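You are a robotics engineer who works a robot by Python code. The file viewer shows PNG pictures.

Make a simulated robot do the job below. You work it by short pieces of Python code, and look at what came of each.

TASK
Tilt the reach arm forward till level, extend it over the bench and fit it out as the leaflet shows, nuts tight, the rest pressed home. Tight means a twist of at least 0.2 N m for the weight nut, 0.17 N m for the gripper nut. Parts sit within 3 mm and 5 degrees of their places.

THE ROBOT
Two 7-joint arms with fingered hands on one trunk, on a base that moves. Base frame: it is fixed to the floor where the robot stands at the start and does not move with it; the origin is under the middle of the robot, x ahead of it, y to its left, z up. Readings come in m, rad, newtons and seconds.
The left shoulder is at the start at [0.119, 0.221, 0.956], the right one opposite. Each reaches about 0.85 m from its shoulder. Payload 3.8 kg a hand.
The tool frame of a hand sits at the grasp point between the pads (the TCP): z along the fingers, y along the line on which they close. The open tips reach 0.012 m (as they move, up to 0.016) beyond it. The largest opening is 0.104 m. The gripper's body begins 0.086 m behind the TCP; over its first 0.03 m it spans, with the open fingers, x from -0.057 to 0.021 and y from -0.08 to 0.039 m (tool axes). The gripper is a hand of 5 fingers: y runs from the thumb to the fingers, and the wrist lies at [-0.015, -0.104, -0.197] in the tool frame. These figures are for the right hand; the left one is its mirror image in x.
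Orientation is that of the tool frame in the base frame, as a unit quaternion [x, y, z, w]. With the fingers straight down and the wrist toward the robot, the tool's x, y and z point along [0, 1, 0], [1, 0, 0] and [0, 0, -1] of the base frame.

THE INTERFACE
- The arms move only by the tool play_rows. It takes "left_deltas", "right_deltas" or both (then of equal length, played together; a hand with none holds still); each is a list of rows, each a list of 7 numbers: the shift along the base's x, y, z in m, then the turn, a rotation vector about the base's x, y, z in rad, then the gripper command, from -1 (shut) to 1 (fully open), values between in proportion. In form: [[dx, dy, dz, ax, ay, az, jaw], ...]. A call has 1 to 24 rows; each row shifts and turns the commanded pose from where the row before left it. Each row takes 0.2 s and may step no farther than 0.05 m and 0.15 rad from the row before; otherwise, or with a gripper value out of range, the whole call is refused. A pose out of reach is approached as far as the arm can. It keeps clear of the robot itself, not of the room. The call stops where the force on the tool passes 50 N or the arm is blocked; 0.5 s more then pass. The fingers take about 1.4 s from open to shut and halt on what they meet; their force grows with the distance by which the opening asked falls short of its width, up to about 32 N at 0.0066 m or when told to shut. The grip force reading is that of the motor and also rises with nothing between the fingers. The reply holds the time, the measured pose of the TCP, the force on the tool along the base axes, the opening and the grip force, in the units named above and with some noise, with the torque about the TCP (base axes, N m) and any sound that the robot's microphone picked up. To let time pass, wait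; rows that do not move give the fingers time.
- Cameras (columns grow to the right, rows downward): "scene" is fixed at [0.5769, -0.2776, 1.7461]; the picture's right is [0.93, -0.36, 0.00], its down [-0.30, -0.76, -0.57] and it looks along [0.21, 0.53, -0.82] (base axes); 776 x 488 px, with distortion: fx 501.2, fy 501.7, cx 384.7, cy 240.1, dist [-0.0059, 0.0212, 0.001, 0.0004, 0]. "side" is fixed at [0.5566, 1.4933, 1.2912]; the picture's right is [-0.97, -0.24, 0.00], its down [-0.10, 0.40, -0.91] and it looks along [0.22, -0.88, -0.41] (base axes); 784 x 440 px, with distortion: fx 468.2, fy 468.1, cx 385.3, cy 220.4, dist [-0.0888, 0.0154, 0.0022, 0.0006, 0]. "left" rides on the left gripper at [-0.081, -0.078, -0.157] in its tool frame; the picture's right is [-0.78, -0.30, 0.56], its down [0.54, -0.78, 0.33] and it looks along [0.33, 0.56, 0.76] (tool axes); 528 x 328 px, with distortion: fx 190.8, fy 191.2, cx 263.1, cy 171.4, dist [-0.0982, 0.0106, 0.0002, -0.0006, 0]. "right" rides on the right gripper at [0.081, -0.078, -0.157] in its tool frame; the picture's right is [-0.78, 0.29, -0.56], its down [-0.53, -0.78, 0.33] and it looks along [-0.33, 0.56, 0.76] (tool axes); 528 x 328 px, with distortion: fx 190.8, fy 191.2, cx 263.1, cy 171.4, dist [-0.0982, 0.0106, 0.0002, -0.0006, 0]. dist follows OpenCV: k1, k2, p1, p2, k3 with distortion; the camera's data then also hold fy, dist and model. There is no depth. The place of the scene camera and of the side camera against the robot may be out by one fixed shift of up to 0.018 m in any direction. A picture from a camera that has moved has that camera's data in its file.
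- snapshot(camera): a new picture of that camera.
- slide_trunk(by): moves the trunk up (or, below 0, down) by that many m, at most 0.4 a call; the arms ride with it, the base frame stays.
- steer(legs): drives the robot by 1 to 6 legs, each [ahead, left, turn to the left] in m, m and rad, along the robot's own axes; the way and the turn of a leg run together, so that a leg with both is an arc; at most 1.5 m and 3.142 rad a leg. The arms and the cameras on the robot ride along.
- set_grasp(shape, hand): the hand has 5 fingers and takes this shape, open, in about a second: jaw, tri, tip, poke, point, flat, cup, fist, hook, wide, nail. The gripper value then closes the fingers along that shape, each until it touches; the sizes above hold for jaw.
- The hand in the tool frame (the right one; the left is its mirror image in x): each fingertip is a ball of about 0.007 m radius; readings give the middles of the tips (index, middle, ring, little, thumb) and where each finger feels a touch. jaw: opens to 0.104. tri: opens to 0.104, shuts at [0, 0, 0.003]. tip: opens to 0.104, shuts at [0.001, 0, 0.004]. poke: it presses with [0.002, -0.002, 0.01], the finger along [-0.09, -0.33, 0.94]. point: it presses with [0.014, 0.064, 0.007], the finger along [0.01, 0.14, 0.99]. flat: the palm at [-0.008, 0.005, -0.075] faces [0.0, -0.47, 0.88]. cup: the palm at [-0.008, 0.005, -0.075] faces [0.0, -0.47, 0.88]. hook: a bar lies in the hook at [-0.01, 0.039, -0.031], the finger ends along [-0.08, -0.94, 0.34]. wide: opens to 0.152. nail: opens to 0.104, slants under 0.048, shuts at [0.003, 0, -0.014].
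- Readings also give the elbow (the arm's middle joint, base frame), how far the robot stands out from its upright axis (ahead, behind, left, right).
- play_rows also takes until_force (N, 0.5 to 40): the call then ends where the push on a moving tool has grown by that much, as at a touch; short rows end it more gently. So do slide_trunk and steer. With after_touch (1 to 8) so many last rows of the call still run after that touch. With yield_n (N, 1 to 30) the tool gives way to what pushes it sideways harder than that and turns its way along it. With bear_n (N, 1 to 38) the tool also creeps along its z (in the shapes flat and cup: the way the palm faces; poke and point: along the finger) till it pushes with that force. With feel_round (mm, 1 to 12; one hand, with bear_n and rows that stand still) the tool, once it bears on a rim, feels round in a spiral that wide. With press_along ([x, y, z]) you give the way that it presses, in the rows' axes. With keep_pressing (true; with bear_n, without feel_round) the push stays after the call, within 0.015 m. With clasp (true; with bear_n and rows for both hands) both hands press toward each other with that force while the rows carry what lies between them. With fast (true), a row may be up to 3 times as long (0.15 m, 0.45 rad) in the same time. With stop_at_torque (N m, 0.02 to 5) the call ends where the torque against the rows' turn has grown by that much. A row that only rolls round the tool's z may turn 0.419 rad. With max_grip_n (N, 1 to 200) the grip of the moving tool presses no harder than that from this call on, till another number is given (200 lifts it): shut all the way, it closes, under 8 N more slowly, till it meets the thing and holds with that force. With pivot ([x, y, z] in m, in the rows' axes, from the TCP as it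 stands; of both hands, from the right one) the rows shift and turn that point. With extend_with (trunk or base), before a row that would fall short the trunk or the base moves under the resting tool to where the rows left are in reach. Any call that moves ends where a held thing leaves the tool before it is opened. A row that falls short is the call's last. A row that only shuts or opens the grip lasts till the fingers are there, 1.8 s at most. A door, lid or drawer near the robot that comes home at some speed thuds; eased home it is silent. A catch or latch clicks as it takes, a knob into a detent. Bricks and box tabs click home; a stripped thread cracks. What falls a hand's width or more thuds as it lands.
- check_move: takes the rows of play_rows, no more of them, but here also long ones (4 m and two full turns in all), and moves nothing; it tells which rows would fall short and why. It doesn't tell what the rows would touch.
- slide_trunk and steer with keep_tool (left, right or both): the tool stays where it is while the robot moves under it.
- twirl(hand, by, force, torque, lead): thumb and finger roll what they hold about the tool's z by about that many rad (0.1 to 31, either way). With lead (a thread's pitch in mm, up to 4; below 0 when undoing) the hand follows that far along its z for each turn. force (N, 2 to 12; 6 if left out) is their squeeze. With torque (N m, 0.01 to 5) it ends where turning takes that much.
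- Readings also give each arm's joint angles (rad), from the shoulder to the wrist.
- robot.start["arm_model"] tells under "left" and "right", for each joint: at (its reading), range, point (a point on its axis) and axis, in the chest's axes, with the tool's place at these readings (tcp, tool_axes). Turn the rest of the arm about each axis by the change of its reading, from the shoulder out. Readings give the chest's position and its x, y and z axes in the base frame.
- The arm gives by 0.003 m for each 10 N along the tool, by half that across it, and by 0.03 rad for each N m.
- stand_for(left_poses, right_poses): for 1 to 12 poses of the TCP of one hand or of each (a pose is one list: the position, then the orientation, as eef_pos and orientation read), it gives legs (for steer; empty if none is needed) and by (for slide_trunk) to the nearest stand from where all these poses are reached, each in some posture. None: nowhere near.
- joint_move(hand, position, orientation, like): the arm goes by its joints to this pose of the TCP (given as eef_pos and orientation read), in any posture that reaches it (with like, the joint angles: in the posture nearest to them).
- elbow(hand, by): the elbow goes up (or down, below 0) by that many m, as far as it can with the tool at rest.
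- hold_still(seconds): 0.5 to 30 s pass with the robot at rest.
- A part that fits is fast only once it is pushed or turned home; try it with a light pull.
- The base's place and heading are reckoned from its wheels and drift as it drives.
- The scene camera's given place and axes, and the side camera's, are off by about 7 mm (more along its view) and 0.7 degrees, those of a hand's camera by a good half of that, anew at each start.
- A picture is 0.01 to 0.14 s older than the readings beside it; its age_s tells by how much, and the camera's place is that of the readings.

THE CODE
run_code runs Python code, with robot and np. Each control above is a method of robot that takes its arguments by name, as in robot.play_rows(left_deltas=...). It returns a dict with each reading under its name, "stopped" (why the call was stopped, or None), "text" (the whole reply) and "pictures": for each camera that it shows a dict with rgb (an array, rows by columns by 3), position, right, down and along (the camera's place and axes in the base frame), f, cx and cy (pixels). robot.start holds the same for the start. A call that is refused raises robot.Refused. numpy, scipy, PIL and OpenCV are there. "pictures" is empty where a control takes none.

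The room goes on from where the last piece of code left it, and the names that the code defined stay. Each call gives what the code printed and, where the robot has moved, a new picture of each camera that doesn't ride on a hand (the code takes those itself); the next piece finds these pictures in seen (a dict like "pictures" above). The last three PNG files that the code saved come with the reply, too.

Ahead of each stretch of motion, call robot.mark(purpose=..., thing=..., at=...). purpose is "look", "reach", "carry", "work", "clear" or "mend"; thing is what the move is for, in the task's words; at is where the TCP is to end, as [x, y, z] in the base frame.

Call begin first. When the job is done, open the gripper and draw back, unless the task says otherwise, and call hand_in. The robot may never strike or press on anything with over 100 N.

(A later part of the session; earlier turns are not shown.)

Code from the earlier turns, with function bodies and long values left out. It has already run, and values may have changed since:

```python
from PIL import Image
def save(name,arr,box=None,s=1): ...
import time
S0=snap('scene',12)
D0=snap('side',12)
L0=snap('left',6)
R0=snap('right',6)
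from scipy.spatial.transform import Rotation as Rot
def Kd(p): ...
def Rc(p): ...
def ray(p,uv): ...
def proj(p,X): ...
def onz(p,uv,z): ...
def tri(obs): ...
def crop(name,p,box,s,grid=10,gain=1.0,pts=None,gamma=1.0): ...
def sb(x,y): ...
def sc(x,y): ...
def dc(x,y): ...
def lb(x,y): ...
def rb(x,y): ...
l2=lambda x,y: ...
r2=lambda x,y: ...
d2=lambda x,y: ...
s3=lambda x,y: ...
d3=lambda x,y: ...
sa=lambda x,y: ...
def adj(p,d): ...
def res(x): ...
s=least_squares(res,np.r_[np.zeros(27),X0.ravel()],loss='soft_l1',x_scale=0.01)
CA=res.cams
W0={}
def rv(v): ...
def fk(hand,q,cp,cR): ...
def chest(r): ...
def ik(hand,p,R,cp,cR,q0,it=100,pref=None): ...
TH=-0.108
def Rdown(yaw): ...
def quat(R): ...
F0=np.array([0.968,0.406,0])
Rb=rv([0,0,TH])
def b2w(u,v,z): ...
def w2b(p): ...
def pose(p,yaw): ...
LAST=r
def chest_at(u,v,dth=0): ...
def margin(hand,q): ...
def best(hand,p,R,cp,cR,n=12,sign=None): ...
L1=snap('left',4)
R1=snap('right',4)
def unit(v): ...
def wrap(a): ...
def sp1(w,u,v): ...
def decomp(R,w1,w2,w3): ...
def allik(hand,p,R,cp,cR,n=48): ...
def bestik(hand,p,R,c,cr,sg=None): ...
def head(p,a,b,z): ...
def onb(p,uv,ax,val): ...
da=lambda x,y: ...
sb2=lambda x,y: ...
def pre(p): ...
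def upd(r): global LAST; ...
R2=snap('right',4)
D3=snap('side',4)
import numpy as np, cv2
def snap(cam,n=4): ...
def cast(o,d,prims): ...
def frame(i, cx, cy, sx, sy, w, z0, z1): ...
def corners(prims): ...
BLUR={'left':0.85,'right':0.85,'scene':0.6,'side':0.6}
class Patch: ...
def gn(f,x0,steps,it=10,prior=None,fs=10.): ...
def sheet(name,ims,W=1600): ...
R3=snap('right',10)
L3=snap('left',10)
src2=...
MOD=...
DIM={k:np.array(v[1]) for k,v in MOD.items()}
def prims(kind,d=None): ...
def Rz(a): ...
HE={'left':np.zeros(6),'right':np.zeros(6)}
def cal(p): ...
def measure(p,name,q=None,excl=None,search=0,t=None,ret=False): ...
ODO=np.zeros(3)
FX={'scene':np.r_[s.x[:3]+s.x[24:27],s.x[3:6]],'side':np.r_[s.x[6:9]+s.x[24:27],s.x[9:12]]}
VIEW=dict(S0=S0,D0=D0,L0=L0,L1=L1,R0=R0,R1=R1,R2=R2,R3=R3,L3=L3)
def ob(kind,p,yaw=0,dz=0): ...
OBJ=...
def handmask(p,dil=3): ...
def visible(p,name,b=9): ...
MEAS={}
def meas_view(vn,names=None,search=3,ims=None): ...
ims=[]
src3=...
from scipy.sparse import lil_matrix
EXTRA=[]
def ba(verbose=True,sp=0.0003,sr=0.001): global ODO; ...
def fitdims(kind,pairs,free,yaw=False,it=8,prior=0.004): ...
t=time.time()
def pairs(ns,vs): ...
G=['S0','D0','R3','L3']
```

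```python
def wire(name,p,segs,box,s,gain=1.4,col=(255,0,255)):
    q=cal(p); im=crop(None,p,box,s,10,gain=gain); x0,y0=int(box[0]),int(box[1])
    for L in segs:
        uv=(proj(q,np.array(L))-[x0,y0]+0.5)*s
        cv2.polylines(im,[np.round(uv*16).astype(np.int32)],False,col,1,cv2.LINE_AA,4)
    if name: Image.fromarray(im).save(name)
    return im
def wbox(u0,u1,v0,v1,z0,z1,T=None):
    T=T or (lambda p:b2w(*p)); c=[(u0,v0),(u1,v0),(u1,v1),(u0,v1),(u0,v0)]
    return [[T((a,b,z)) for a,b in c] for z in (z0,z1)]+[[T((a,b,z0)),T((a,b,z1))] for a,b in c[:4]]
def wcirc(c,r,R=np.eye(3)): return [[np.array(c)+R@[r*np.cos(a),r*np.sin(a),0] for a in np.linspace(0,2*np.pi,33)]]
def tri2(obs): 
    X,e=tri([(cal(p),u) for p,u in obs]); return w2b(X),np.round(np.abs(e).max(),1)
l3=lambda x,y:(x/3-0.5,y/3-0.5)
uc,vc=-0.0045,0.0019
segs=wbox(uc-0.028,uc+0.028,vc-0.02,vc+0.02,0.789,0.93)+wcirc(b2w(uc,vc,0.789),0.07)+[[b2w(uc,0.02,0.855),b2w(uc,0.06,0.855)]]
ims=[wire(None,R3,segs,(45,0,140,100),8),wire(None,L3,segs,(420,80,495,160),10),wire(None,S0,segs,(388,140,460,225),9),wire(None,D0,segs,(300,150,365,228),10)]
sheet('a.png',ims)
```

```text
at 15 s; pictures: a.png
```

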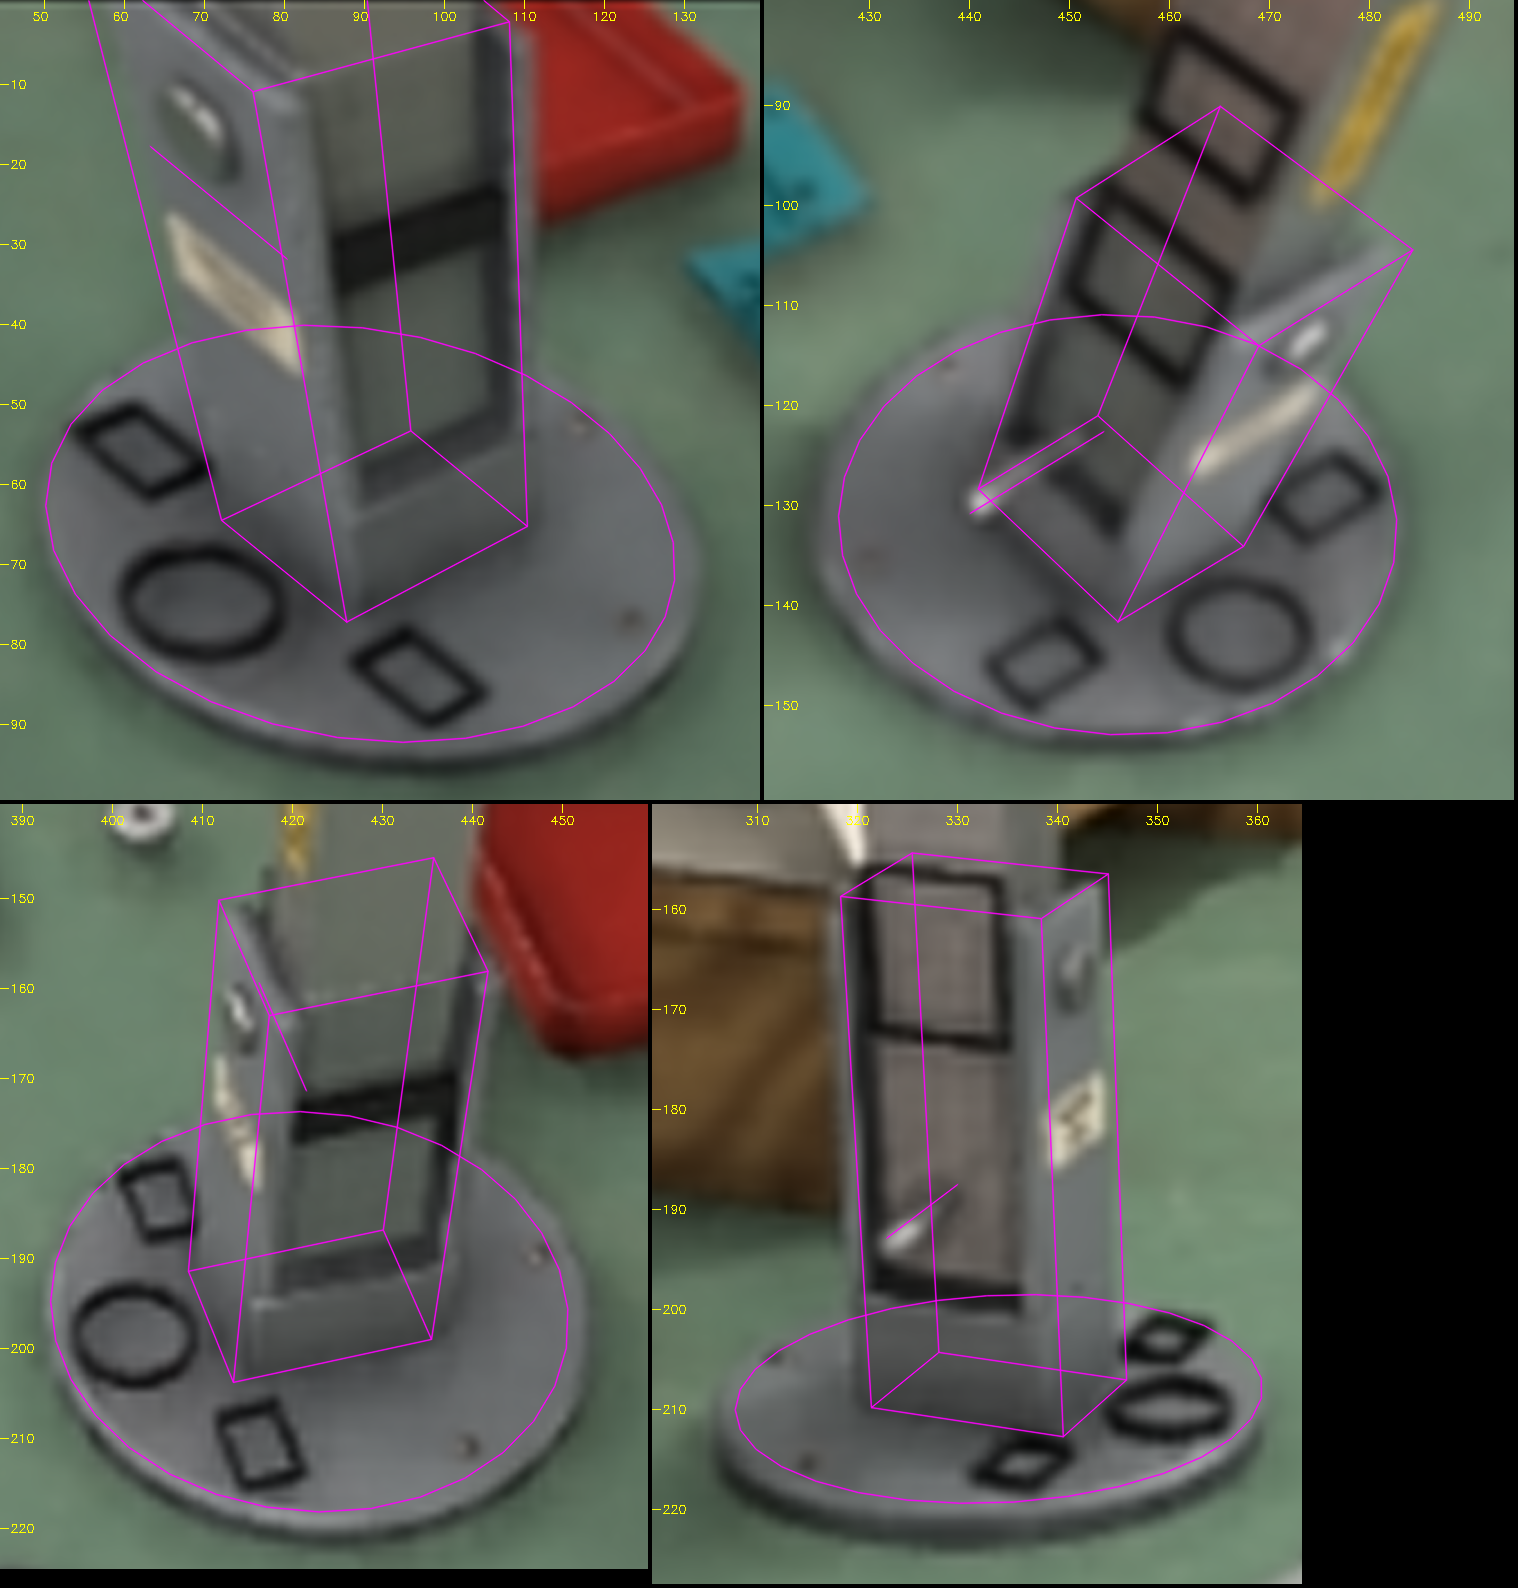

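```python
src4=r'''
from scipy.spatial.transform import Slerp
def Rh(yaw,lean=0,pitch=0,hand='right'):
    # yaw deg from bench-inward; lean>0 tips the hand's top to the little-finger side; pitch>0 points the fingers forward
    s=1 if hand=='right' else -1
    return Rdown(TH+np.radians(yaw))@rv([0,s*np.radians(lean),0])@rv([-np.radians(pitch),0,0])
def cur(hand,r=None):
    r=r or LAST; return np.array(r[hand+'_eef_pos']),Rot.from_quat(r[hand+'_orientation']).as_matrix()
JAW={'left':1.0,'right':1.0}
def jw(w): return float(np.clip(w/0.104*2-1,-1,1))
def handpts(hand,w):
    a=w/2+0.007; P=[]
    def chain(L,n=4):
        for A,B in zip(L[:-1],L[1:]):
            for t in np.linspace(0,1,n): P.append(np.array(A)*(1-t)+np.array(B)*t)
    chain([(0,a,0.003,0.007),(0.002,0.016+0.72*a,-0.012,0.008),(0.005,0.031+0.33*a,-0.033,0.009),(0.009,0.028,-0.07,0.012)])
    chain([(0,-a,0.003,0.007),(0.001,-0.012-0.72*a,-0.018,0.009),(0.003,-0.026-0.33*a,-0.05,0.012),(0.005,-0.033,-0.09,0.019)])
    for x,dz in((-0.012,0),(-0.028,-0.003),(-0.043,-0.009)):
        chain([(x+0.004,-0.005,-0.046+dz*1.3,0.007),(x+0.002,0.003,-0.033+dz,0.008),(x,0.022,-0.036+dz,0.009),(x,0.028,-0.07,0.013)],3)
    for x in(0.004,-0.018,-0.04): chain([(x,0.022,-0.075,0.017),(x*0.9,-0.03,-0.11,0.019)])
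    chain([(-0.015,-0.052,-0.135,0.04),(-0.015,-0.104,-0.197,0.055)]); chain([(0.03,-0.08,-0.165,0.01),(0.078,-0.083,-0.165,0.012)]); P.append(np.array([0.084,-0.084,-0.165,0.021]))
    P=np.array(P)
    if hand=='left': P[:,0]*=-1
    return P
UC,VC,ZB=-0.0012,0.0019,0.776
ENV={}
def env_up():
    ENV.clear()
    ENV.update(tower=(UC-.028,UC+.028,VC-.019,VC+.019,0.77,0.931),boom=(UC-.021,UC+.021,VC-.018,VC+.022,0.82,1.056),headp=(UC-.035,UC+.035,VC-.008,VC+.04,1.056,1.135),post=(UC-.003,UC+.003,VC,VC+.058,0.851,0.858),base=(UC-.065,UC+.065,VC-.065,VC+.065,0.77,0.789))
    env_fixed()
def env_fixed():
    ENV.update(bench=(-0.266,0.32,-0.58,1.5,0.74,ZB),shelf=(0.095,0.30,-0.565,-0.12,0.77,0.88),tray=(0.095,0.21,0.055,0.185,0.77,0.80),pinblock=(-0.255,-0.21,-0.104,-0.058,0.77,0.80),gamepad=(-0.11,0.04,0.38,0.6,0.77,0.83))
env_up()
def clearance(hand,p,R,w,skip=(),pts=None):
    H=handpts(hand,w) if pts is None else pts; X=(H[:,:3]@R.T+p-F0)@Rb; r=H[:,3]; out={}
    for n,b in ENV.items():
        if n in skip: continue
        lo=np.array(b[0::2]);hi=np.array(b[1::2]); q=np.maximum(lo-X,X-hi); out[n]=(np.linalg.norm(np.maximum(q,0),axis=1)+np.minimum(q.max(1),0)-r).min()
    nrm=unit([-0.26,0,0.15])
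    for n,(u0,z0,v0,v1) in dict(leaf=(0.098,0.883,-0.555,-0.13),gleaf=(0.10,0.78,0.24,0.66)).items():
        q=X-[u0,0,z0]; e=np.array([0.5,0,0.866]); s=q@e; d=np.sqrt((q@nrm)**2+np.maximum(np.maximum(-s,s-0.305),0)**2+np.maximum(np.maximum(v0-X[:,1],X[:,1]-v1),0)**2); out[n]=(d-r).min()
    for n,o in OBJ.items():
        if n in skip or o.get('gone') or o['kind'] in('sock','ring') or o.get('flat'): continue
        C=corners(prims(o['kind'])); b=w2b(o['p']); rad=np.hypot(C[:,0],C[:,1]).max()
        dx=np.hypot(X[:,0]-b[0],X[:,1]-b[1])-rad; dz=np.maximum(X[:,2]-b[2]-C[:,2].max(),b[2]+C[:,2].min()-X[:,2]); out[n]=(np.hypot(np.maximum(dx,0),np.maximum(dz,0))-r).min()
    return out
def worst(c,k=3): return [(n,round(float(v)*1e3,1)) for n,v in sorted(c.items(),key=lambda x:x[1])[:k]]
def path(hand,wps,v=0.04,om=0.13,blend=0.35,start=None,ease=True):
    p0,R0=start or cur(hand); P=[p0];Q=[R0];J=[JAW[hand]]
    for w in wps:
        P.append(np.array(w[0],float)); Q.append(Q[-1] if w[1] is None else w[1]); J.append(J[-1] if len(w)<3 or w[2] is None else w[2])
    sp=[w[3] if len(w)>3 else v for w in wps]
    L=[max(np.linalg.norm(P[i+1]-P[i])/sp[i],Rot.from_matrix(Q[i+1]@Q[i].T).magnitude()/om,abs(J[i+1]-J[i])/0.28,1e-3) for i in range(len(wps))]
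    T=np.r_[0,np.cumsum(L)]; tw=1.5 if ease else 0.01   # box filter: eases the ends and rounds the corners
    n=int(np.ceil(T[-1]+tw-1e-6)); sl=Slerp(T,Rot.from_matrix(np.array(Q))); out=[]
    for k in range(1,n+1):
        ts=np.clip(k*(T[-1]+tw)/n-np.linspace(0,tw,9),0,T[-1])
        out.append((np.array([np.interp(ts,T,np.array(P)[:,i]).mean() for i in range(3)]),sl(ts).mean().as_matrix(),float(np.interp(ts,T,J).mean())))
    out[-1]=(P[-1],Q[-1],J[-1]); rows=[]; pp,RR=p0,R0
    for p,R,j in out:
        rows.append([float(x) for x in np.r_[p-pp,Rot.from_matrix(R@RR.T).as_rotvec(),np.clip(j,-1,1)]]); pp,RR=p,R
    return rows,out
def audit(hand,out,skip=(),w=None):
    m={}; c,cr=chest(LAST); mg=[]
    for p,R,j in out:
        for n,d in clearance(hand,p,R,(j+1)*0.052 if w is None else w,skip).items(): m[n]=min(m.get(n,9),d)
    for p,R,j in out[::3]+out[-1:]: mg.append(round(float(bestik(hand,p,R,c,cr,-1)[0]),2))
    print('rows',len(out),'clear',worst(m,4),'ik',mg); return min(m.values())
def brief(r,hand):
    p,R=cur(hand,r); y=R[:,1]@Rb; 
    print(hand,'t',r['time_s'],'stop:',r['stopped'],'| b',w2b(p),'yaw %.1f'%np.degrees(np.arctan2(y[1],y[0])),'z',np.round(R[:,2]@Rb,3),'F',np.round(np.array(r[hand+'_wrist_force'])@Rb,1),'T',np.round(np.array(r[hand+'_ft_torque'])@Rb,2),'w',r[hand+'_gripper_width'],'g',r[hand+'_finger_force'],'tips',r[hand+'_fingertips'][0],r[hand+'_fingertips'][4],'elb',np.round(w2b(r[hand+'_elbow']),2),'q',np.round(r[hand+'_joint angles'],2))
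    known=('time_s','trunk travel','robot x','stands out','chest ')+tuple(h+'_'+k for h in('left','right') for k in('eef_pos','orientation','wrist_force:','ft_torque','gripper_width','finger_force','shape','fingertips','joint angles','elbow'))
    for l in r['text'].split('\n'):
        if not l.startswith(known): print('   >',l)
def play(hand,rows,quiet=False,**kw):
    for i in range(0,len(rows),24):
        r=upd(robot.play_rows(**{hand+'_deltas':rows[i:i+24]},**kw)); JAW[hand]=rows[i:i+24][-1][6]
        if r['stopped']: break
    if not quiet or r['stopped']: brief(r,hand)
    return r
def go(hand,wps,skip=(),w=None,minc=0.002,v=0.04,om=0.13,dry=False,**kw):
    rows,out=path(hand,wps,v,om); c=audit(hand,out,skip,w)
    if len(rows)<=24:
        t=robot.check_move(**{hand+'_deltas':rows})['text']
        if dry or 'short' in t: print('check:',t)
    if dry: return rows
    assert c>minc,'clearance'
    return play(hand,rows,**kw)
def rel(hand,d,n=1,rot=(0,0,0),j=None,still=0,**kw):
    j=JAW[hand] if j is None else j
    return play(hand,[[float(x) for x in np.r_[np.array(d)/n,np.array(rot)/n,j]]]*n+[[0,0,0,0,0,0,float(j)]]*still,**kw)
def grip(hand,j,n=1,**kw): return play(hand,[[0,0,0,0,0,0,float(j)]]*n,**kw)
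NV=[10]
def look(cam,n=4,add=True,names=None,search=2,show=None):
    p=snap(cam,n); NV[0]+=1; vn=cam[0].upper()+str(NV[0]); p['name']=vn; p['read']=LAST
    if add:
        VIEW[vn]=p; ims=[]; meas_view(vn,names,search,ims)
        if show: sheet(show,ims)
    return p
'''
exec(src4)
OBJ['stepper']=ob('stepper',W0['stepper'],85,-0.008); OBJ['servo']=ob('servo',W0['servo'],-50,-0.006)
OBJ['stepper']['p']=tri([(cal(S0),sc(186,119)),(cal(R3),(79.3,174.9))])[0]-[0,0,0.007]
OBJ['servo']['p']=tri([(cal(S0),sc(371,884)),(cal(R3),(234,286))])[0]-[0,0,0.006]
c,cr=chest(LAST)
for n,p,R,w in [('red2 narrow',OBJ['red2']['p']+[0,0,0.0],Rh(-54,12),0.026),('sock2',OBJ['sock2']['p']+[0,0,0.009],Rh(0,12),0.02),('red1 long',OBJ['red1']['p'],Rh(-82,30),0.034),('red2 long',OBJ['red2']['p'],Rh(36,30),0.034),('red1 narrow',OBJ['red1']['p'],Rh(8,12),0.026),
   ('sock1',OBJ['sock1']['p']+[0,0,0.009],Rh(-90,30),0.024),('sock1b',OBJ['sock1']['p']+[0,0,0.009],Rh(-90,36),0.024),('motor',OBJ['motor']['p']-[0,0,0.007],Rh(-60,15),0.04),('ring',OBJ['ring']['p']+[0,0,0.035],Rh(-80,15),0.036)]:
    o=bestik('right',p,R,c,cr,-1); print(n,worst(clearance('right',p,R,w),4),o)
```

```text
red2 narrow [('red2', 1.5), ('bench', 3.7), ('white', 53.7), ('red1', 72.4)] (np.float64(0.48608999448756895), array([ 1.4006,  1.4485, -1.7123,  2.0272,  0.5766, -1.1093,  1.9735]), array([ 0.4714, -0.0454,  1.112 ]))
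sock2 [('base', 3.0), ('bench', 16.0), ('tower', 17.3), ('boom', 18.6)] (np.float64(0.635677285785025), array([ 1.6581,  0.6852, -1.9201,  1.8776,  0.6934, -0.9265,  1.6631]), array([0.6651, 0.0589, 1.1104]))
red1 long [('brass1', 3.6), ('bench', 4.6), ('red1', 5.5), ('spacer2', 15.5)] (np.float64(0.09050890441323967), array([-0.6222,  2.385 , -0.2827,  2.4228,  0.2877, -1.1371, -2.6409]), array([0.5837, 0.0235, 1.2642]))
red2 long [('bench', 4.1), ('red2', 5.5), ('white', 31.3), ('brass2', 77.8)] (np.float64(0.7021806056841076), array([ 0.6744,  1.1074, -0.586 ,  1.1186,  2.0395, -1.3049, -0.8071]), array([ 0.508 , -0.0165,  1.023 ]))
red1 narrow [('red1', 1.5), ('bench', 4.2), ('spacer2', 23.8), ('brass1', 25.7)] (np.float64(0.43185043390188227), array([-0.0498,  2.1338, -0.7746,  2.0814, -1.9697, -0.2236, -2.3563]), array([ 0.4628, -0.0163,  1.2678]))
sock1 [('tower', -2.8), ('base', 3.8), ('boom', 8.1), ('bench', 16.8)] (np.float64(0.04150595273285518), array([ 0.7066, -0.3188, -0.8223,  1.2115, -0.6257, -1.9656,  2.3835]), array([0.6095, 0.3412, 0.9172]))
sock1b [('tower', -2.6), ('base', 4.0), ('boom', 9.4), ('bench', 17.0)] (np.float64(0.10155545724065895), array([ 1.8019, -0.2792, -2.2563,  1.2548,  1.316 , -1.603 , -2.9004]), array([0.7237, 0.3202, 1.1393]))
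motor [('motor', 6.7), ('bench', 26.3), ('pinblock', 75.1), ('pink', 82.9)] (np.float64(0.050269887715622075), array([ 0.0654, -0.3512, -0.8753,  1.8646, -1.0554, -1.8734,  1.585 ]), array([0.4475, 0.3671, 0.8697]))
ring [('tower', 13.0), ('boom', 20.0), ('base', 29.5), ('bench', 42.5)] (np.float64(0.10642563364068636), array([ 1.5763,  0.1099, -1.7566,  1.477 ,  1.0079, -1.9007,  2.8615]), array([0.7276, 0.2137, 1.088 ]))
at 15 s; pictures: none, as the robot has not moved
```

```python
def search(hand,p,w,yaws,leans,pitches,c,cr,skip=('base','bench'),top=6):
    o=[]
    for y in yaws:
        for l in leans:
            for pi_ in pitches:
                R=Rh(y,l,pi_,hand); cl=clearance(hand,p,R,w,skip); H_=handpts(hand,w); low=((H_[:,:3]@R.T)[:,2]-H_[:,3]).min()
                if low<-0.0115: continue
                o.append((min(cl.values()),y,l,pi_,worst(cl,2)))
    o.sort(key=lambda x:-x[0])
    for x in o[:top]:
        print('   ',x[1:],'ik',[round(float(bestik(hand,p,Rh(*x[1:4],hand),c+Rb@[0,dv,0],cr,-1)[0]),2) for dv in (0,0.1,0.2)])
p=OBJ['sock1']['p']+[0,0,0.009]; sk=('base','bench','motor')
for hand in('right','left'):
    for yaws in([0],[-15,15],[90,75,105],[-90,-75,-105]):
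        print(hand,yaws); search(hand,p,0.018 if abs(yaws[0])<45 else 0.025,yaws,range(-50,45,10),[0,10,20,30] if abs(yaws[0])<45 else [-15,0,15],c,cr,sk,4)
p=OBJ['ring']['p']+[0,0,0.035]
for hand in('right','left'):
    for yaws in([30,45],[60,75,90],[-30,-45],[-60,-75,-90]):
        print('ring',hand,yaws); search(hand,p,0.034,yaws,range(-35,36,10),[0],c,cr,sk,3)
```

```text
right [0]
    (0, -50, 10, [('post', 4.7), ('tower', 17.6)]) ik [0.2, 0.36, 0.49]
    (0, -40, 10, [('post', 4.2), ('boom', 10.8)]) ik [0.28, 0.38, 0.53]
    (0, -50, 0, [('post', -2.1), ('tower', 15.5)]) ik [0.13, 0.32, 0.38]
    (0, -40, 0, [('post', -5.5), ('boom', 8.7)]) ik [0.23, 0.4, 0.4]
right [-15, 15]
    (15, -50, 10, [('post', 9.3), ('tower', 16.9)]) ik [0.36, 0.53, 0.58]
    (15, -40, 10, [('post', 6.7), ('boom', 12.0)]) ik [0.4, 0.55, 0.53]
    (15, -50, 0, [('post', 2.0), ('tower', 19.1)]) ik [0.26, 0.4, 0.52]
    (-15, -50, 10, [('post', -0.3), ('tower', 13.4)]) ik [0.03, 0.26, 0.34]
right [90, 75, 105]
    (75, -40, 0, [('tower', 1.7), ('post', 12.0)]) ik [0.68, 0.53, 0.48]
    (75, -30, 0, [('post', 1.5), ('tower', 2.1)]) ik [0.74, 0.6, 0.56]
    (75, -50, 0, [('tower', 1.3), ('boom', 16.8)]) ik [0.65, 0.49, 0.44]
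    (90, -30, 0, [('tower', -1.3), ('post', 5.8)]) ik [0.78, 0.67, 0.66]
right [-90, -75, -105]
    (-105, 20, 0, [('tower', 2.5), ('boom', 13.3)]) ik [-1.0, -1.0, 0.09]
    (-105, 30, 0, [('tower', 2.1), ('boom', 14.8)]) ik [0.02, 0.15, 0.16]
    (-105, 10, 0, [('tower', 2.0), ('boom', 8.2)]) ik [0.07, 0.04, 0.06]
    (-105, 40, 0, [('tower', 1.7), ('boom', 16.0)]) ik [0.1, 0.28, 0.29]
left [0]
    (0, 40, 10, [('post', 5.0), ('tower', 17.6)]) ik [0.59, 0.7, 0.68]
    (0, 40, 0, [('post', 4.0), ('tower', 15.8)]) ik [0.67, 0.77, 0.7]
    (0, 30, 0, [('post', -3.2), ('tower', 16.3)]) ik [0.65, 0.77, 0.62]
    (0, 10, 0, [('post', -8.4), ('boom', 13.1)]) ik [0.66, 0.76, 0.43]
left [-15, 15]
    (15, 40, 10, [('post', 12.5), ('tower', 17.5)]) ik [0.53, 0.68, 0.57]
    (15, 40, 0, [('post', 10.5), ('tower', 19.4)]) ik [0.57, 0.7, 0.63]
    (15, 30, 0, [('post', 2.6), ('tower', 19.8)]) ik [0.58, 0.73, 0.55]
    (-15, 40, 10, [('post', -1.7), ('tower', 13.4)]) ik [0.72, 0.79, 0.74]
left [90, 75, 105]
    (75, 10, 0, [('tower', 2.7), ('boom', 10.4)]) ik [0.29, 0.22, -1.0]
    (75, 20, 0, [('tower', 2.5), ('boom', 6.3)]) ik [0.19, 0.19, -1.0]
    (75, 30, 0, [('tower', 2.1), ('boom', 14.5)]) ik [0.27, 0.16, -1.0]
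    (75, 40, 0, [('tower', 1.7), ('boom', 15.7)]) ik [0.35, 0.23, 0.02]
left [-90, -75, -105]
    (-105, -50, 0, [('tower', 1.3), ('boom', 14.0)]) ik [0.66, 0.75, 0.7]
    (-90, -50, 0, [('tower', -1.6), ('boom', 8.4)]) ik [0.56, 0.69, 0.63]
    (-105, -40, 0, [('tower', -3.1), ('boom', 3.4)]) ik [0.72, 0.82, 0.66]
    (-75, -50, 0, [('tower', -5.3), ('boom', 2.5)]) ik [0.53, 0.7, 0.51]
ring right [30, 45]
    (45, -35, 0, [('tower', -6.9), ('boom', 0.1)]) ik [0.58, 0.4, 0.33]
    (30, -35, 0, [('tower', -10.4), ('boom', -3.4)]) ik [0.56, 0.47, 0.36]
    (45, -25, 0, [('tower', -15.1), ('boom', -8.1)]) ik [0.58, 0.43, 0.38]
ring right [60, 75, 90]
    (90, -35, 0, [('tower', 6.2), ('boom', 12.9)]) ik [0.56, 0.49, 0.53]
    (75, -35, 0, [('tower', 0.6), ('boom', 7.6)]) ik [0.51, 0.41, 0.42]
    (60, -35, 0, [('tower', -3.8), ('boom', 3.2)]) ik [0.52, 0.38, 0.35]
ring right [-30, -45]
    (-45, 35, 0, [('tower', -1.7), ('boom', 5.4)]) ik [0.52, 0.36, 0.29]
    (-45, 25, 0, [('tower', -2.1), ('boom', 4.5)]) ik [0.41, 0.42, 0.33]
    (-45, 15, 0, [('tower', -3.3), ('boom', 2.7)]) ik [0.46, 0.51, 0.4]
ring right [-60, -75, -90]
    (-90, 15, 0, [('tower', 17.1), ('boom', 23.6)]) ik [0.04, 0.07, 0.14]
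    (-90, 25, 0, [('tower', 16.6), ('boom', 23.1)]) ik [0.02, 0.12, 0.19]
    (-90, 35, 0, [('tower', 16.2), ('boom', 22.7)]) ik [0.19, 0.22, 0.3]
ring left [30, 45]
    (45, 35, 0, [('tower', -1.7), ('boom', 4.5)]) ik [0.51, 0.39, 0.2]
    (45, 25, 0, [('tower', -2.1), ('boom', 2.8)]) ik [0.43, 0.4, 0.12]
    (45, 15, 0, [('tower', -3.3), ('boom', 0.7)]) ik [0.47, 0.37, 0.01]
ring left [60, 75, 90]
    (90, 15, 0, [('tower', 17.1), ('boom', 23.6)]) ik [0.05, 0.01, -1.0]
    (90, 25, 0, [('tower', 16.6), ('boom', 23.1)]) ik [0.02, 0.01, -1.0]
    (90, 35, 0, [('tower', 16.2), ('boom', 22.7)]) ik [0.18, -1.0, -1.0]
ring left [-30, -45]
    (-45, -35, 0, [('tower', -6.9), ('boom', 0.1)]) ik [0.6, 0.51, 0.15]
    (-30, -35, 0, [('tower', -10.4), ('boom', -3.4)]) ik [0.59, 0.38, -1.0]
    (-45, -25, 0, [('tower', -15.1), ('boom', -8.1)]) ik [0.61, 0.57, 0.22]
ring left [-60, -75, -90]
    (-90, -35, 0, [('tower', 6.2), ('boom', 13.3)]) ik [0.58, 0.75, 0.49]
    (-75, -35, 0, [('tower', 0.6), ('boom', 7.6)]) ik [0.53, 0.74, 0.4]
    (-60, -35, 0, [('tower', -3.8), ('boom', 3.2)]) ik [0.54, 0.63, 0.29]
at 15 s; pictures: none, as the robot has not moved
```

```python
G=np.array([0,0,0.0035])
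def tcp_for(pt,R,g=None): return np.array(pt)-R@(G if g is None else g)
R=Rh(-54,10); pg=OBJ['red2']['p'].copy(); pg[2]=ZB+0.0105
robot.mark(purpose="reach",thing="first red switch",at=tcp_for(pg,R).tolist())
r=go('right',[(tcp_for(pg+[0,0,0.10],R),R,jw(0.04)),(tcp_for(pg+[0,0,0.03],R),R,jw(0.028),0.025)])
p=look('right',show='b.png'); save('a.png',p['rgb'],None,3)
ba()
```

```text
rows 13 clear [('red2', 19.0), ('bench', 34.0), ('white', 65.8), ('red1', 88.9)] ik [0.29, 0.26, 0.3, 0.39, 0.45, 0.45]
right t 18.2 stop: None | b [-0.0805 -0.3969  0.8207] yaw -53.8 z [ 0.139  0.103 -0.985] F [0.6 0.2 0. ] T [-0.01  0.01 -0.01] w 0.0258 g 0.1 tips [0.0001, 0.0195, 0.004] [0.0001, -0.0202, 0.003] elb [-0.46 -0.5   1.08] q [ 0.42  1.4  -0.57  2.06  0.61 -1.27  1.76]
   > right joints allow a turn about the tool's z of: [1.745, -1.047]
HE L [ 2.7928 -0.3995  2.3858 -9.4519  5.6891 -4.5947] [1.765  1.4327 1.9261 2.0973 1.5098 1.6875]
HE R [ 0.4451 -1.1439 -4.4061 -8.0423 -7.5258 -0.0981] [1.2641 0.9647 1.9216 1.4369 2.0871 1.6408]
ODO [0.0008 0.0048 0.0008]
R2 7 med 0.13 dp [-0.1  0.1  0.   0.5  0.4  0.1] [('brass2', 1.0)]
R3 13 med 0.05 dp [ 0.   0.   0.3 -0.2 -0.4  0.5] []
L3 11 med 0.13 dp [-0.1 -0.   0.   0.3  0.4 -0.8] []
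R11 4 med 0.08 dp [ 0.  -0.  -0.3  0.3 -0.4 -0.1] [('red2', 5.3)]
at 18 s; pictures: scene, side, b.png, a.png
```

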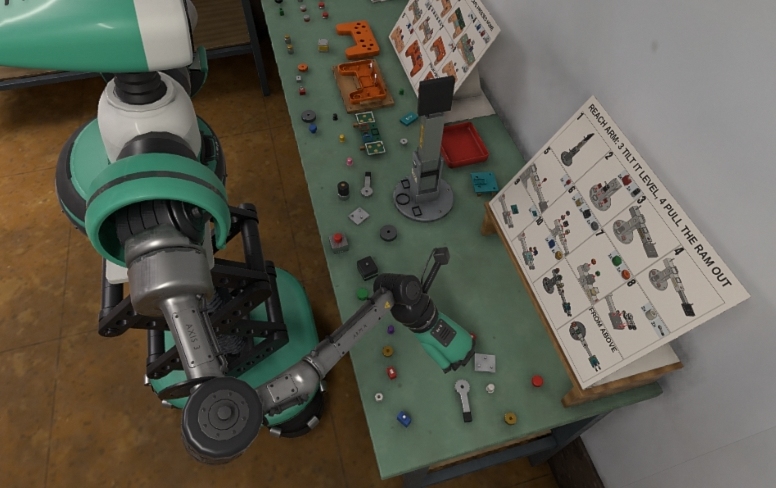

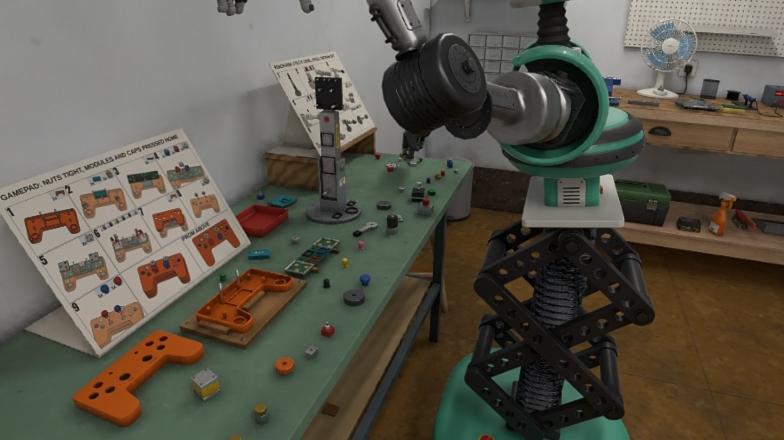

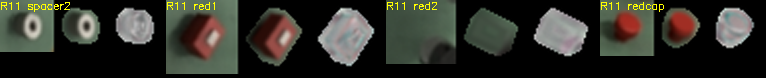

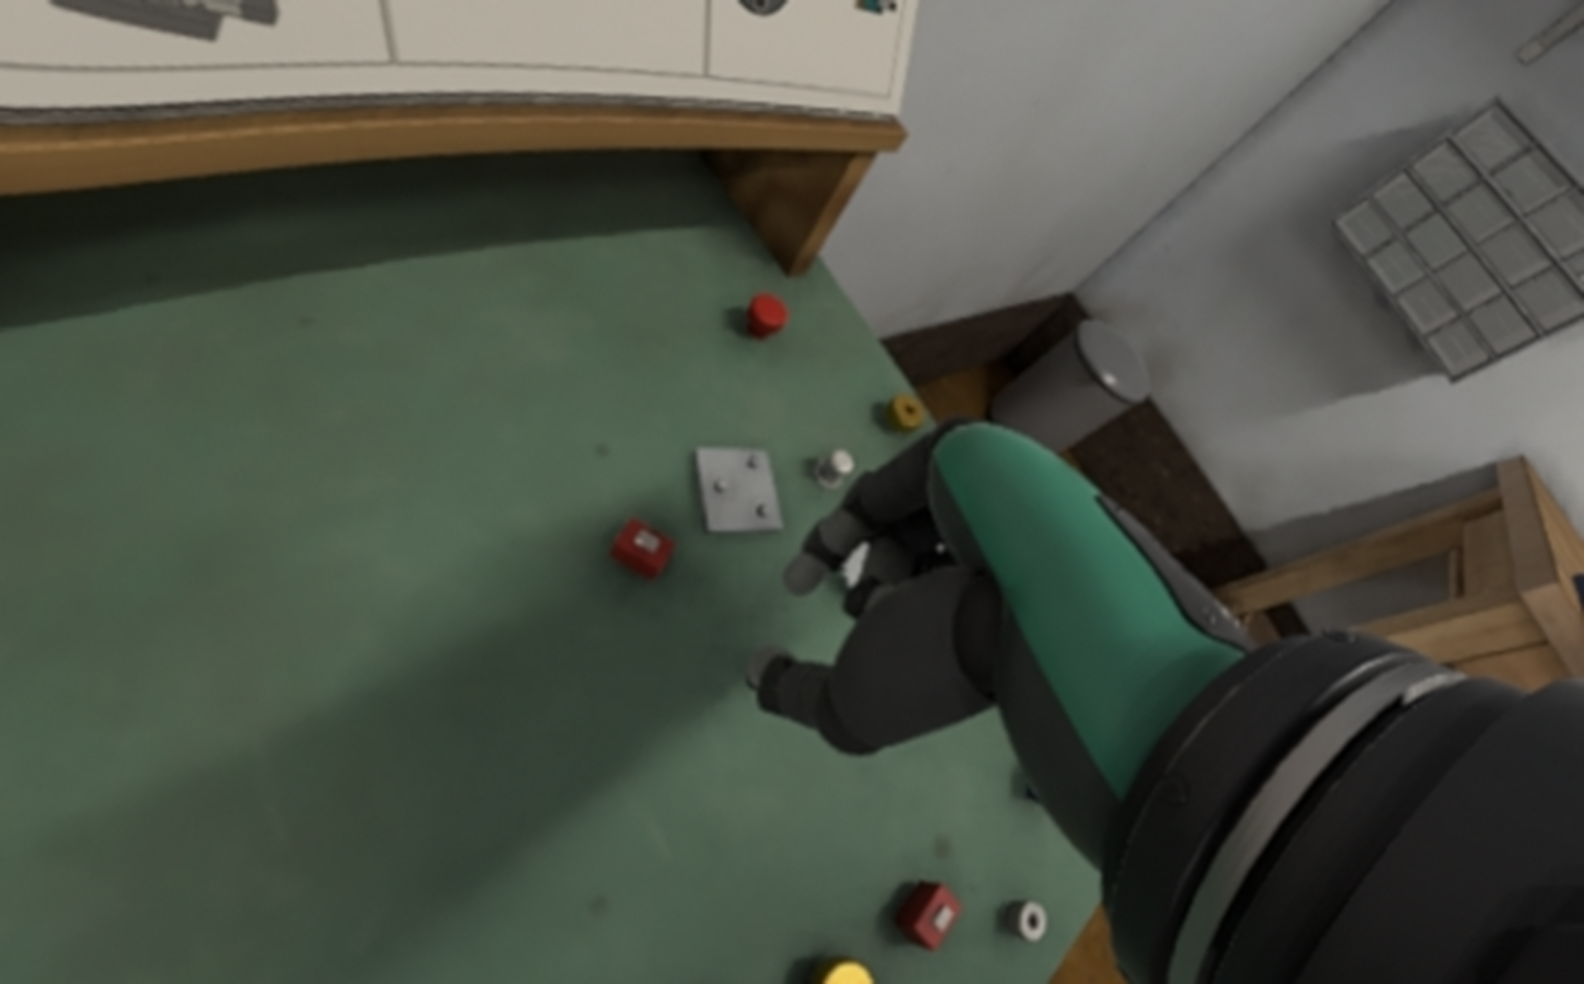

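```python
MEAS.pop(('R11','red2'))
OBJ['red2old']=dict(OBJ['red2'],gone=True)
for k in [k for k in MEAS if k[1]=='red2']: MEAS[k[0],'red2old']=MEAS.pop(k)
R11=VIEW['R11']; q=cal(R11)
pn=onz(q,(647/3-.5,541/3-.5),0.7926); print(w2b(pn),w2b(OBJ['red2old']['p']))
OBJ['red2']=dict(kind='red',p=pn-[0,0,0.003],yaw=TH)
def fitpose(views,name,free='xyw',ims=None,mg=3.5,scan=False,excl=None):
    o=OBJ[name]; pr=prims(o['kind']); P=[Patch(cal(p),pr,Rz(o['yaw']),o['p'],mg=mg,excl=excl if excl is not None else p.get('mask'),shadow=o['kind'] not in('sock','ring') and not o.get('noshadow')) for p in views]
    ix=['xyzw'.index(c) for c in free]; b=np.r_[o['p'],o['yaw']]
    def f(x):
        y=b.copy(); y[ix]=x; return np.concatenate([pa.res(pr,Rz(y[3]),y[:3]) for pa in P])
    if scan:
        b[3]=min((np.sum(np.concatenate([pa.res(pr,Rz(a),b[:3]) for pa in P])**2),a) for a in TH+np.radians(np.arange(-90,scan-90,7.5)))[1]
    x,rms,sd=gn(f,b[ix],np.array([.0003,.0003,.0003,.03])[ix],12); b[ix]=x
    if ims is not None: ims+=[pa.show() for pa in P]
    print(name,w2b(b[:3]),'yaw %.1f'%np.degrees(b[3]-TH),'rms %.1f'%rms,'sd',np.round(sd*1e3,2)); return b[:3],b[3]
ims=[]
OBJ['red2']['p'],OBJ['red2']['yaw']=fitpose([R11],'red2',scan=180,ims=ims)
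OBJ['red2']['p'],OBJ['red2']['yaw']=fitpose([R11],'red2',ims=ims)
fitpose([R11],'red1',ims=ims)
S4=snap('scene',4); D4=snap('side',4)
ims.append(crop(None,S4,(360,300,560,440),4,0)); ims.append(crop(None,D4,(370,140,470,200),8,0))
d=np.abs(S4['rgb']-S0['rgb']).max(2); ims.append(np.repeat(np.clip(d*4,0,255).astype(np.uint8)[...,None],3,2))
sheet('a.png',ims)
m=handmask(R11); m[:165,:305]=False; R11['mask']=m; meas_view('R11',['brass2','white'],2); ba()
```

```text
[-0.0266 -0.3757  0.7926] [-0.0817 -0.3962  0.7908]
red2 [-0.0263 -0.3762  0.7896] yaw 32.7 rms 4.0 sd [ 0.09  0.1  15.45]
red2 [-0.0262 -0.3763  0.7896] yaw 33.4 rms 4.2 sd [ 0.09  0.1  15.03]
red1 [-0.2018 -0.4004  0.7918] yaw 99.7 rms 4.4 sd [0.05 0.06 9.35]
HE L [ 2.5584  0.1252  2.7116 -8.5397  6.0387 -4.7684] [1.7593 1.4096 1.9231 2.072  1.5017 1.6855]
HE R [-0.0427 -1.4165 -4.8561 -8.4246 -6.4328 -0.0359] [1.2462 0.9643 1.9136 1.4274 2.0536 1.6396]
ODO [0.0006 0.0051 0.0009]
R2 7 med 0.14 dp [-0.1  0.1  0.   0.5  0.2  0.2] [('brass2', 1.0)]
R3 13 med 0.05 dp [ 0.   0.   0.3 -0.2 -0.3  0.6] []
L3 11 med 0.12 dp [-0.1  0.   0.   0.4  0.5 -0.7] []
R11 4 med 0.09 dp [ 0.1 -0.  -0.3  0.4 -0.1 -0.2] []
at 18 s; pictures: a.png
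```

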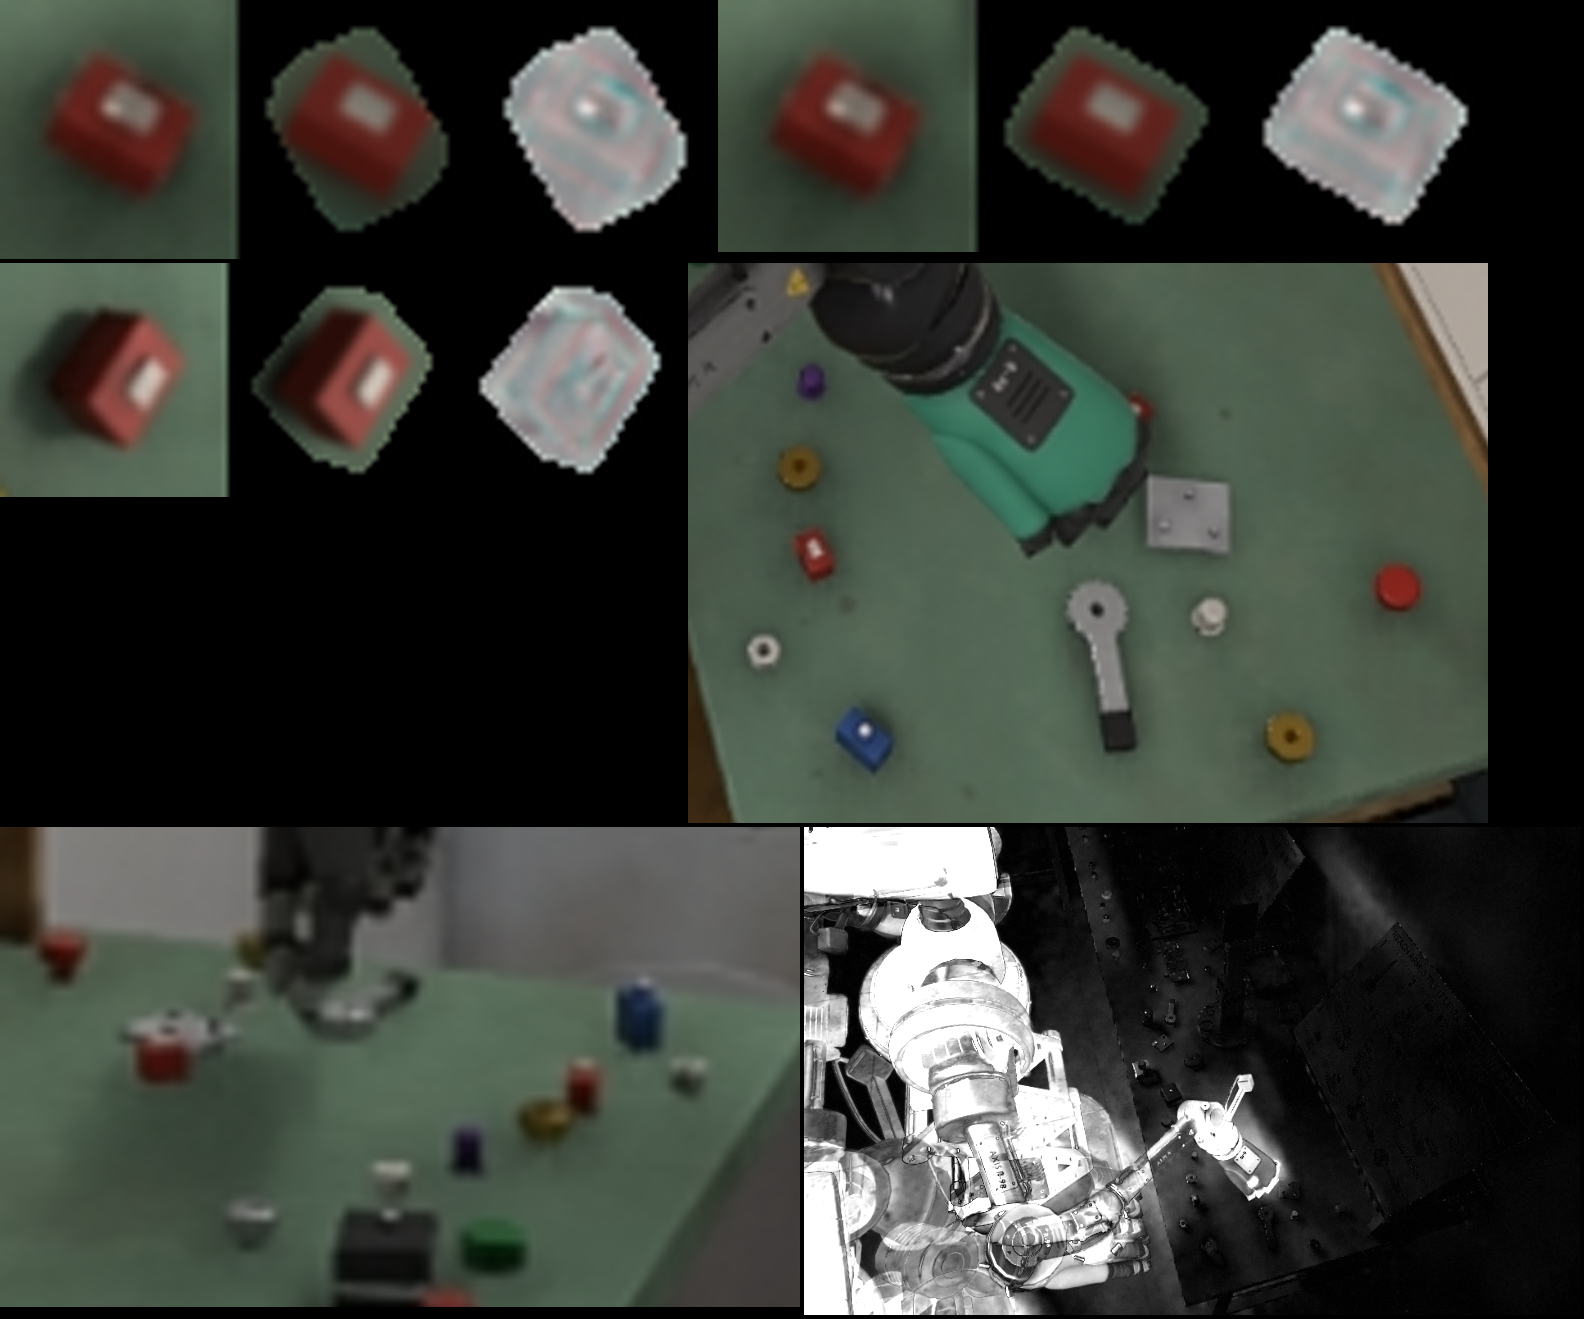

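```python
def toolcam(p):
    # calibrated camera in the tool frame
    h=p['cam']; t,R=cur(h,p['read']); q=cal(p); return R.T@(q['position']-t),R.T@Rc(q)
t,R=cur('right'); print(toolcam(R11),proj(cal(R11),t+R@np.array(LAST['right_fingertips'][0])),proj(cal(R11),t+R@np.array(LAST['right_fingertips'][4])))
R=Rh(-56,10); pg=OBJ['red2']['p'].copy(); pg[2]=0.777+0.016
robot.mark(purpose="reach",thing="first red switch",at=tcp_for(pg-[0,0,0.005],R).tolist())
r=go('right',[(tcp_for(pg+[0,0,0.018],R),R,jw(0.028),0.03),(tcp_for(pg,R),R,jw(0.028),0.015)],skip=('red2',))
p=look('right',add=False); save('a.png',p['rgb'],(200,140,330,260),8)
fitpose([p],'red2')
```

```text
(array([ 0.085 , -0.079 , -0.1606]), array([[-0.7783, -0.5323, -0.3331],
       [ 0.3004, -0.7815,  0.5469],
       [-0.5514,  0.3255,  0.7681]])) [267.6026 191.355 ] [256.5309 224.9228]
rows 5 clear [('bench', 10.5), ('white', 59.9), ('shelf', 92.2), ('redcap', 94.8)] ik [0.48, 0.66, 0.67]
right t 19.7 stop: None | b [-0.0286 -0.3784  0.7947] yaw -56.2 z [ 0.145  0.097 -0.985] F [-0.4 -0.4 -1.5] T [-0.05 -0.03  0.  ] w 0.0288 g 0.0 tips [-0.0001, 0.0209, 0.0034] [-0.0003, -0.0223, 0.0031] elb [-0.42 -0.47  1.01] q [ 0.57  1.09 -0.63  1.86  0.46 -1.38  1.65]
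   > right joints allow a turn about the tool's z of: [1.745, -1.047]
red2 [-0.0223 -0.3797  0.7896] yaw 30.5 rms 3.7 sd [ 0.22  0.32 24.87]
at 20 s; pictures: scene, side, a.png
```

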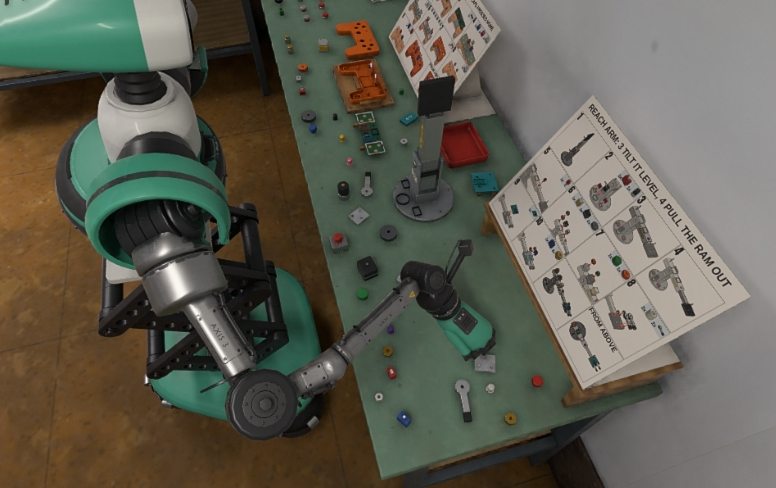

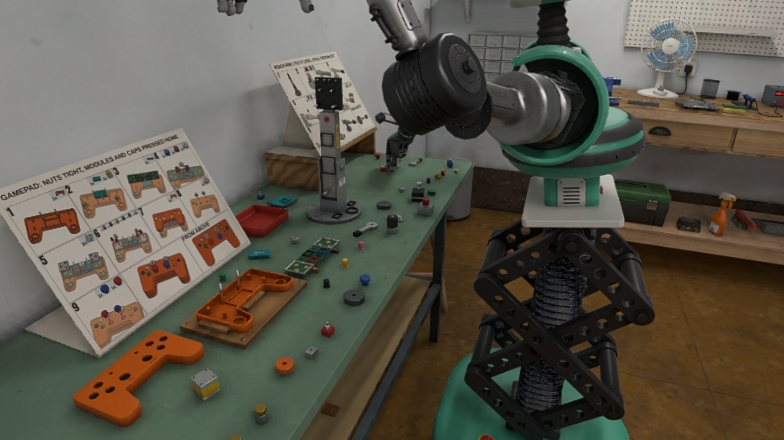

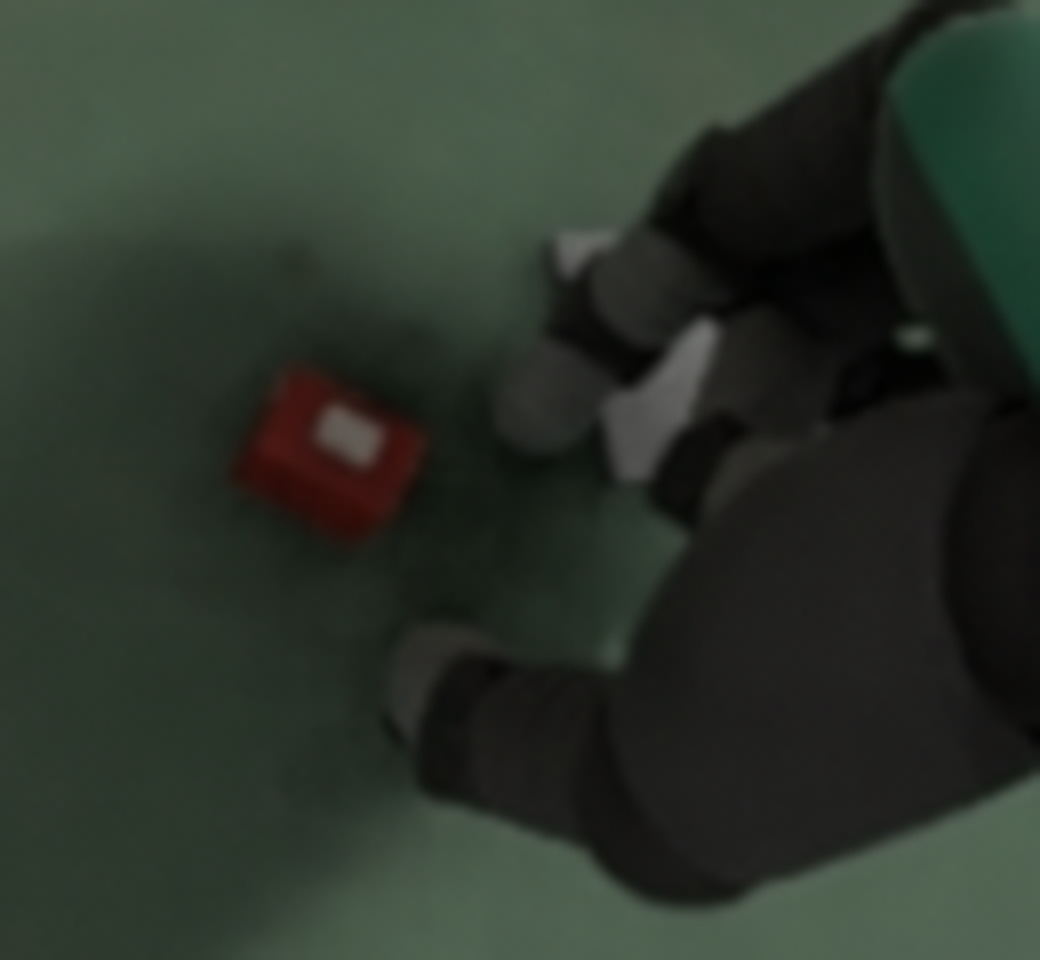

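```python
ps=[]
for i in range(3):
    pp=look('right',n=1,add=False); ps.append(pp); time.sleep(0.7)
    print(pp['age_s'],pp['position'])
pn=onz(cal(ps[-1]),(200+350/8-.5,140+435/8-.5),0.7926); print(w2b(pn))
OBJ['red2']['p']=pn-[0,0,0.003]
ims=[]
for pp in [p]+ps: fitpose([pp],'red2',ims=ims)
D5=snap('side',3); S5=snap('scene',3)
ims+=[crop(None,D_,(370,140,470,200),6,0) for D_ in (D3,D4,D5)]+[crop(None,S5,(420,300,540,400),6,0)]
sheet('a.png',ims); save('b.png',ps[-1]['rgb'],None,3)
```

```text
0.041 [0.9107 0.126  0.965 ]
0.041 [0.9107 0.126  0.965 ]
0.041 [0.9107 0.126  0.965 ]
[-0.006  -0.3687  0.7926]
red2 [-0.0058 -0.3691  0.7896] yaw 31.8 rms 3.0 sd [ 0.07  0.08 13.54]
red2 [-0.0058 -0.369   0.7896] yaw 32.3 rms 3.3 sd [ 0.07  0.08 13.3 ]
red2 [-0.0058 -0.3691  0.7896] yaw 31.8 rms 3.1 sd [ 0.07  0.08 13.83]
red2 [-0.0058 -0.3691  0.7896] yaw 31.6 rms 3.2 sd [ 0.07  0.08 13.68]
at 20 s; pictures: a.png, b.png
```

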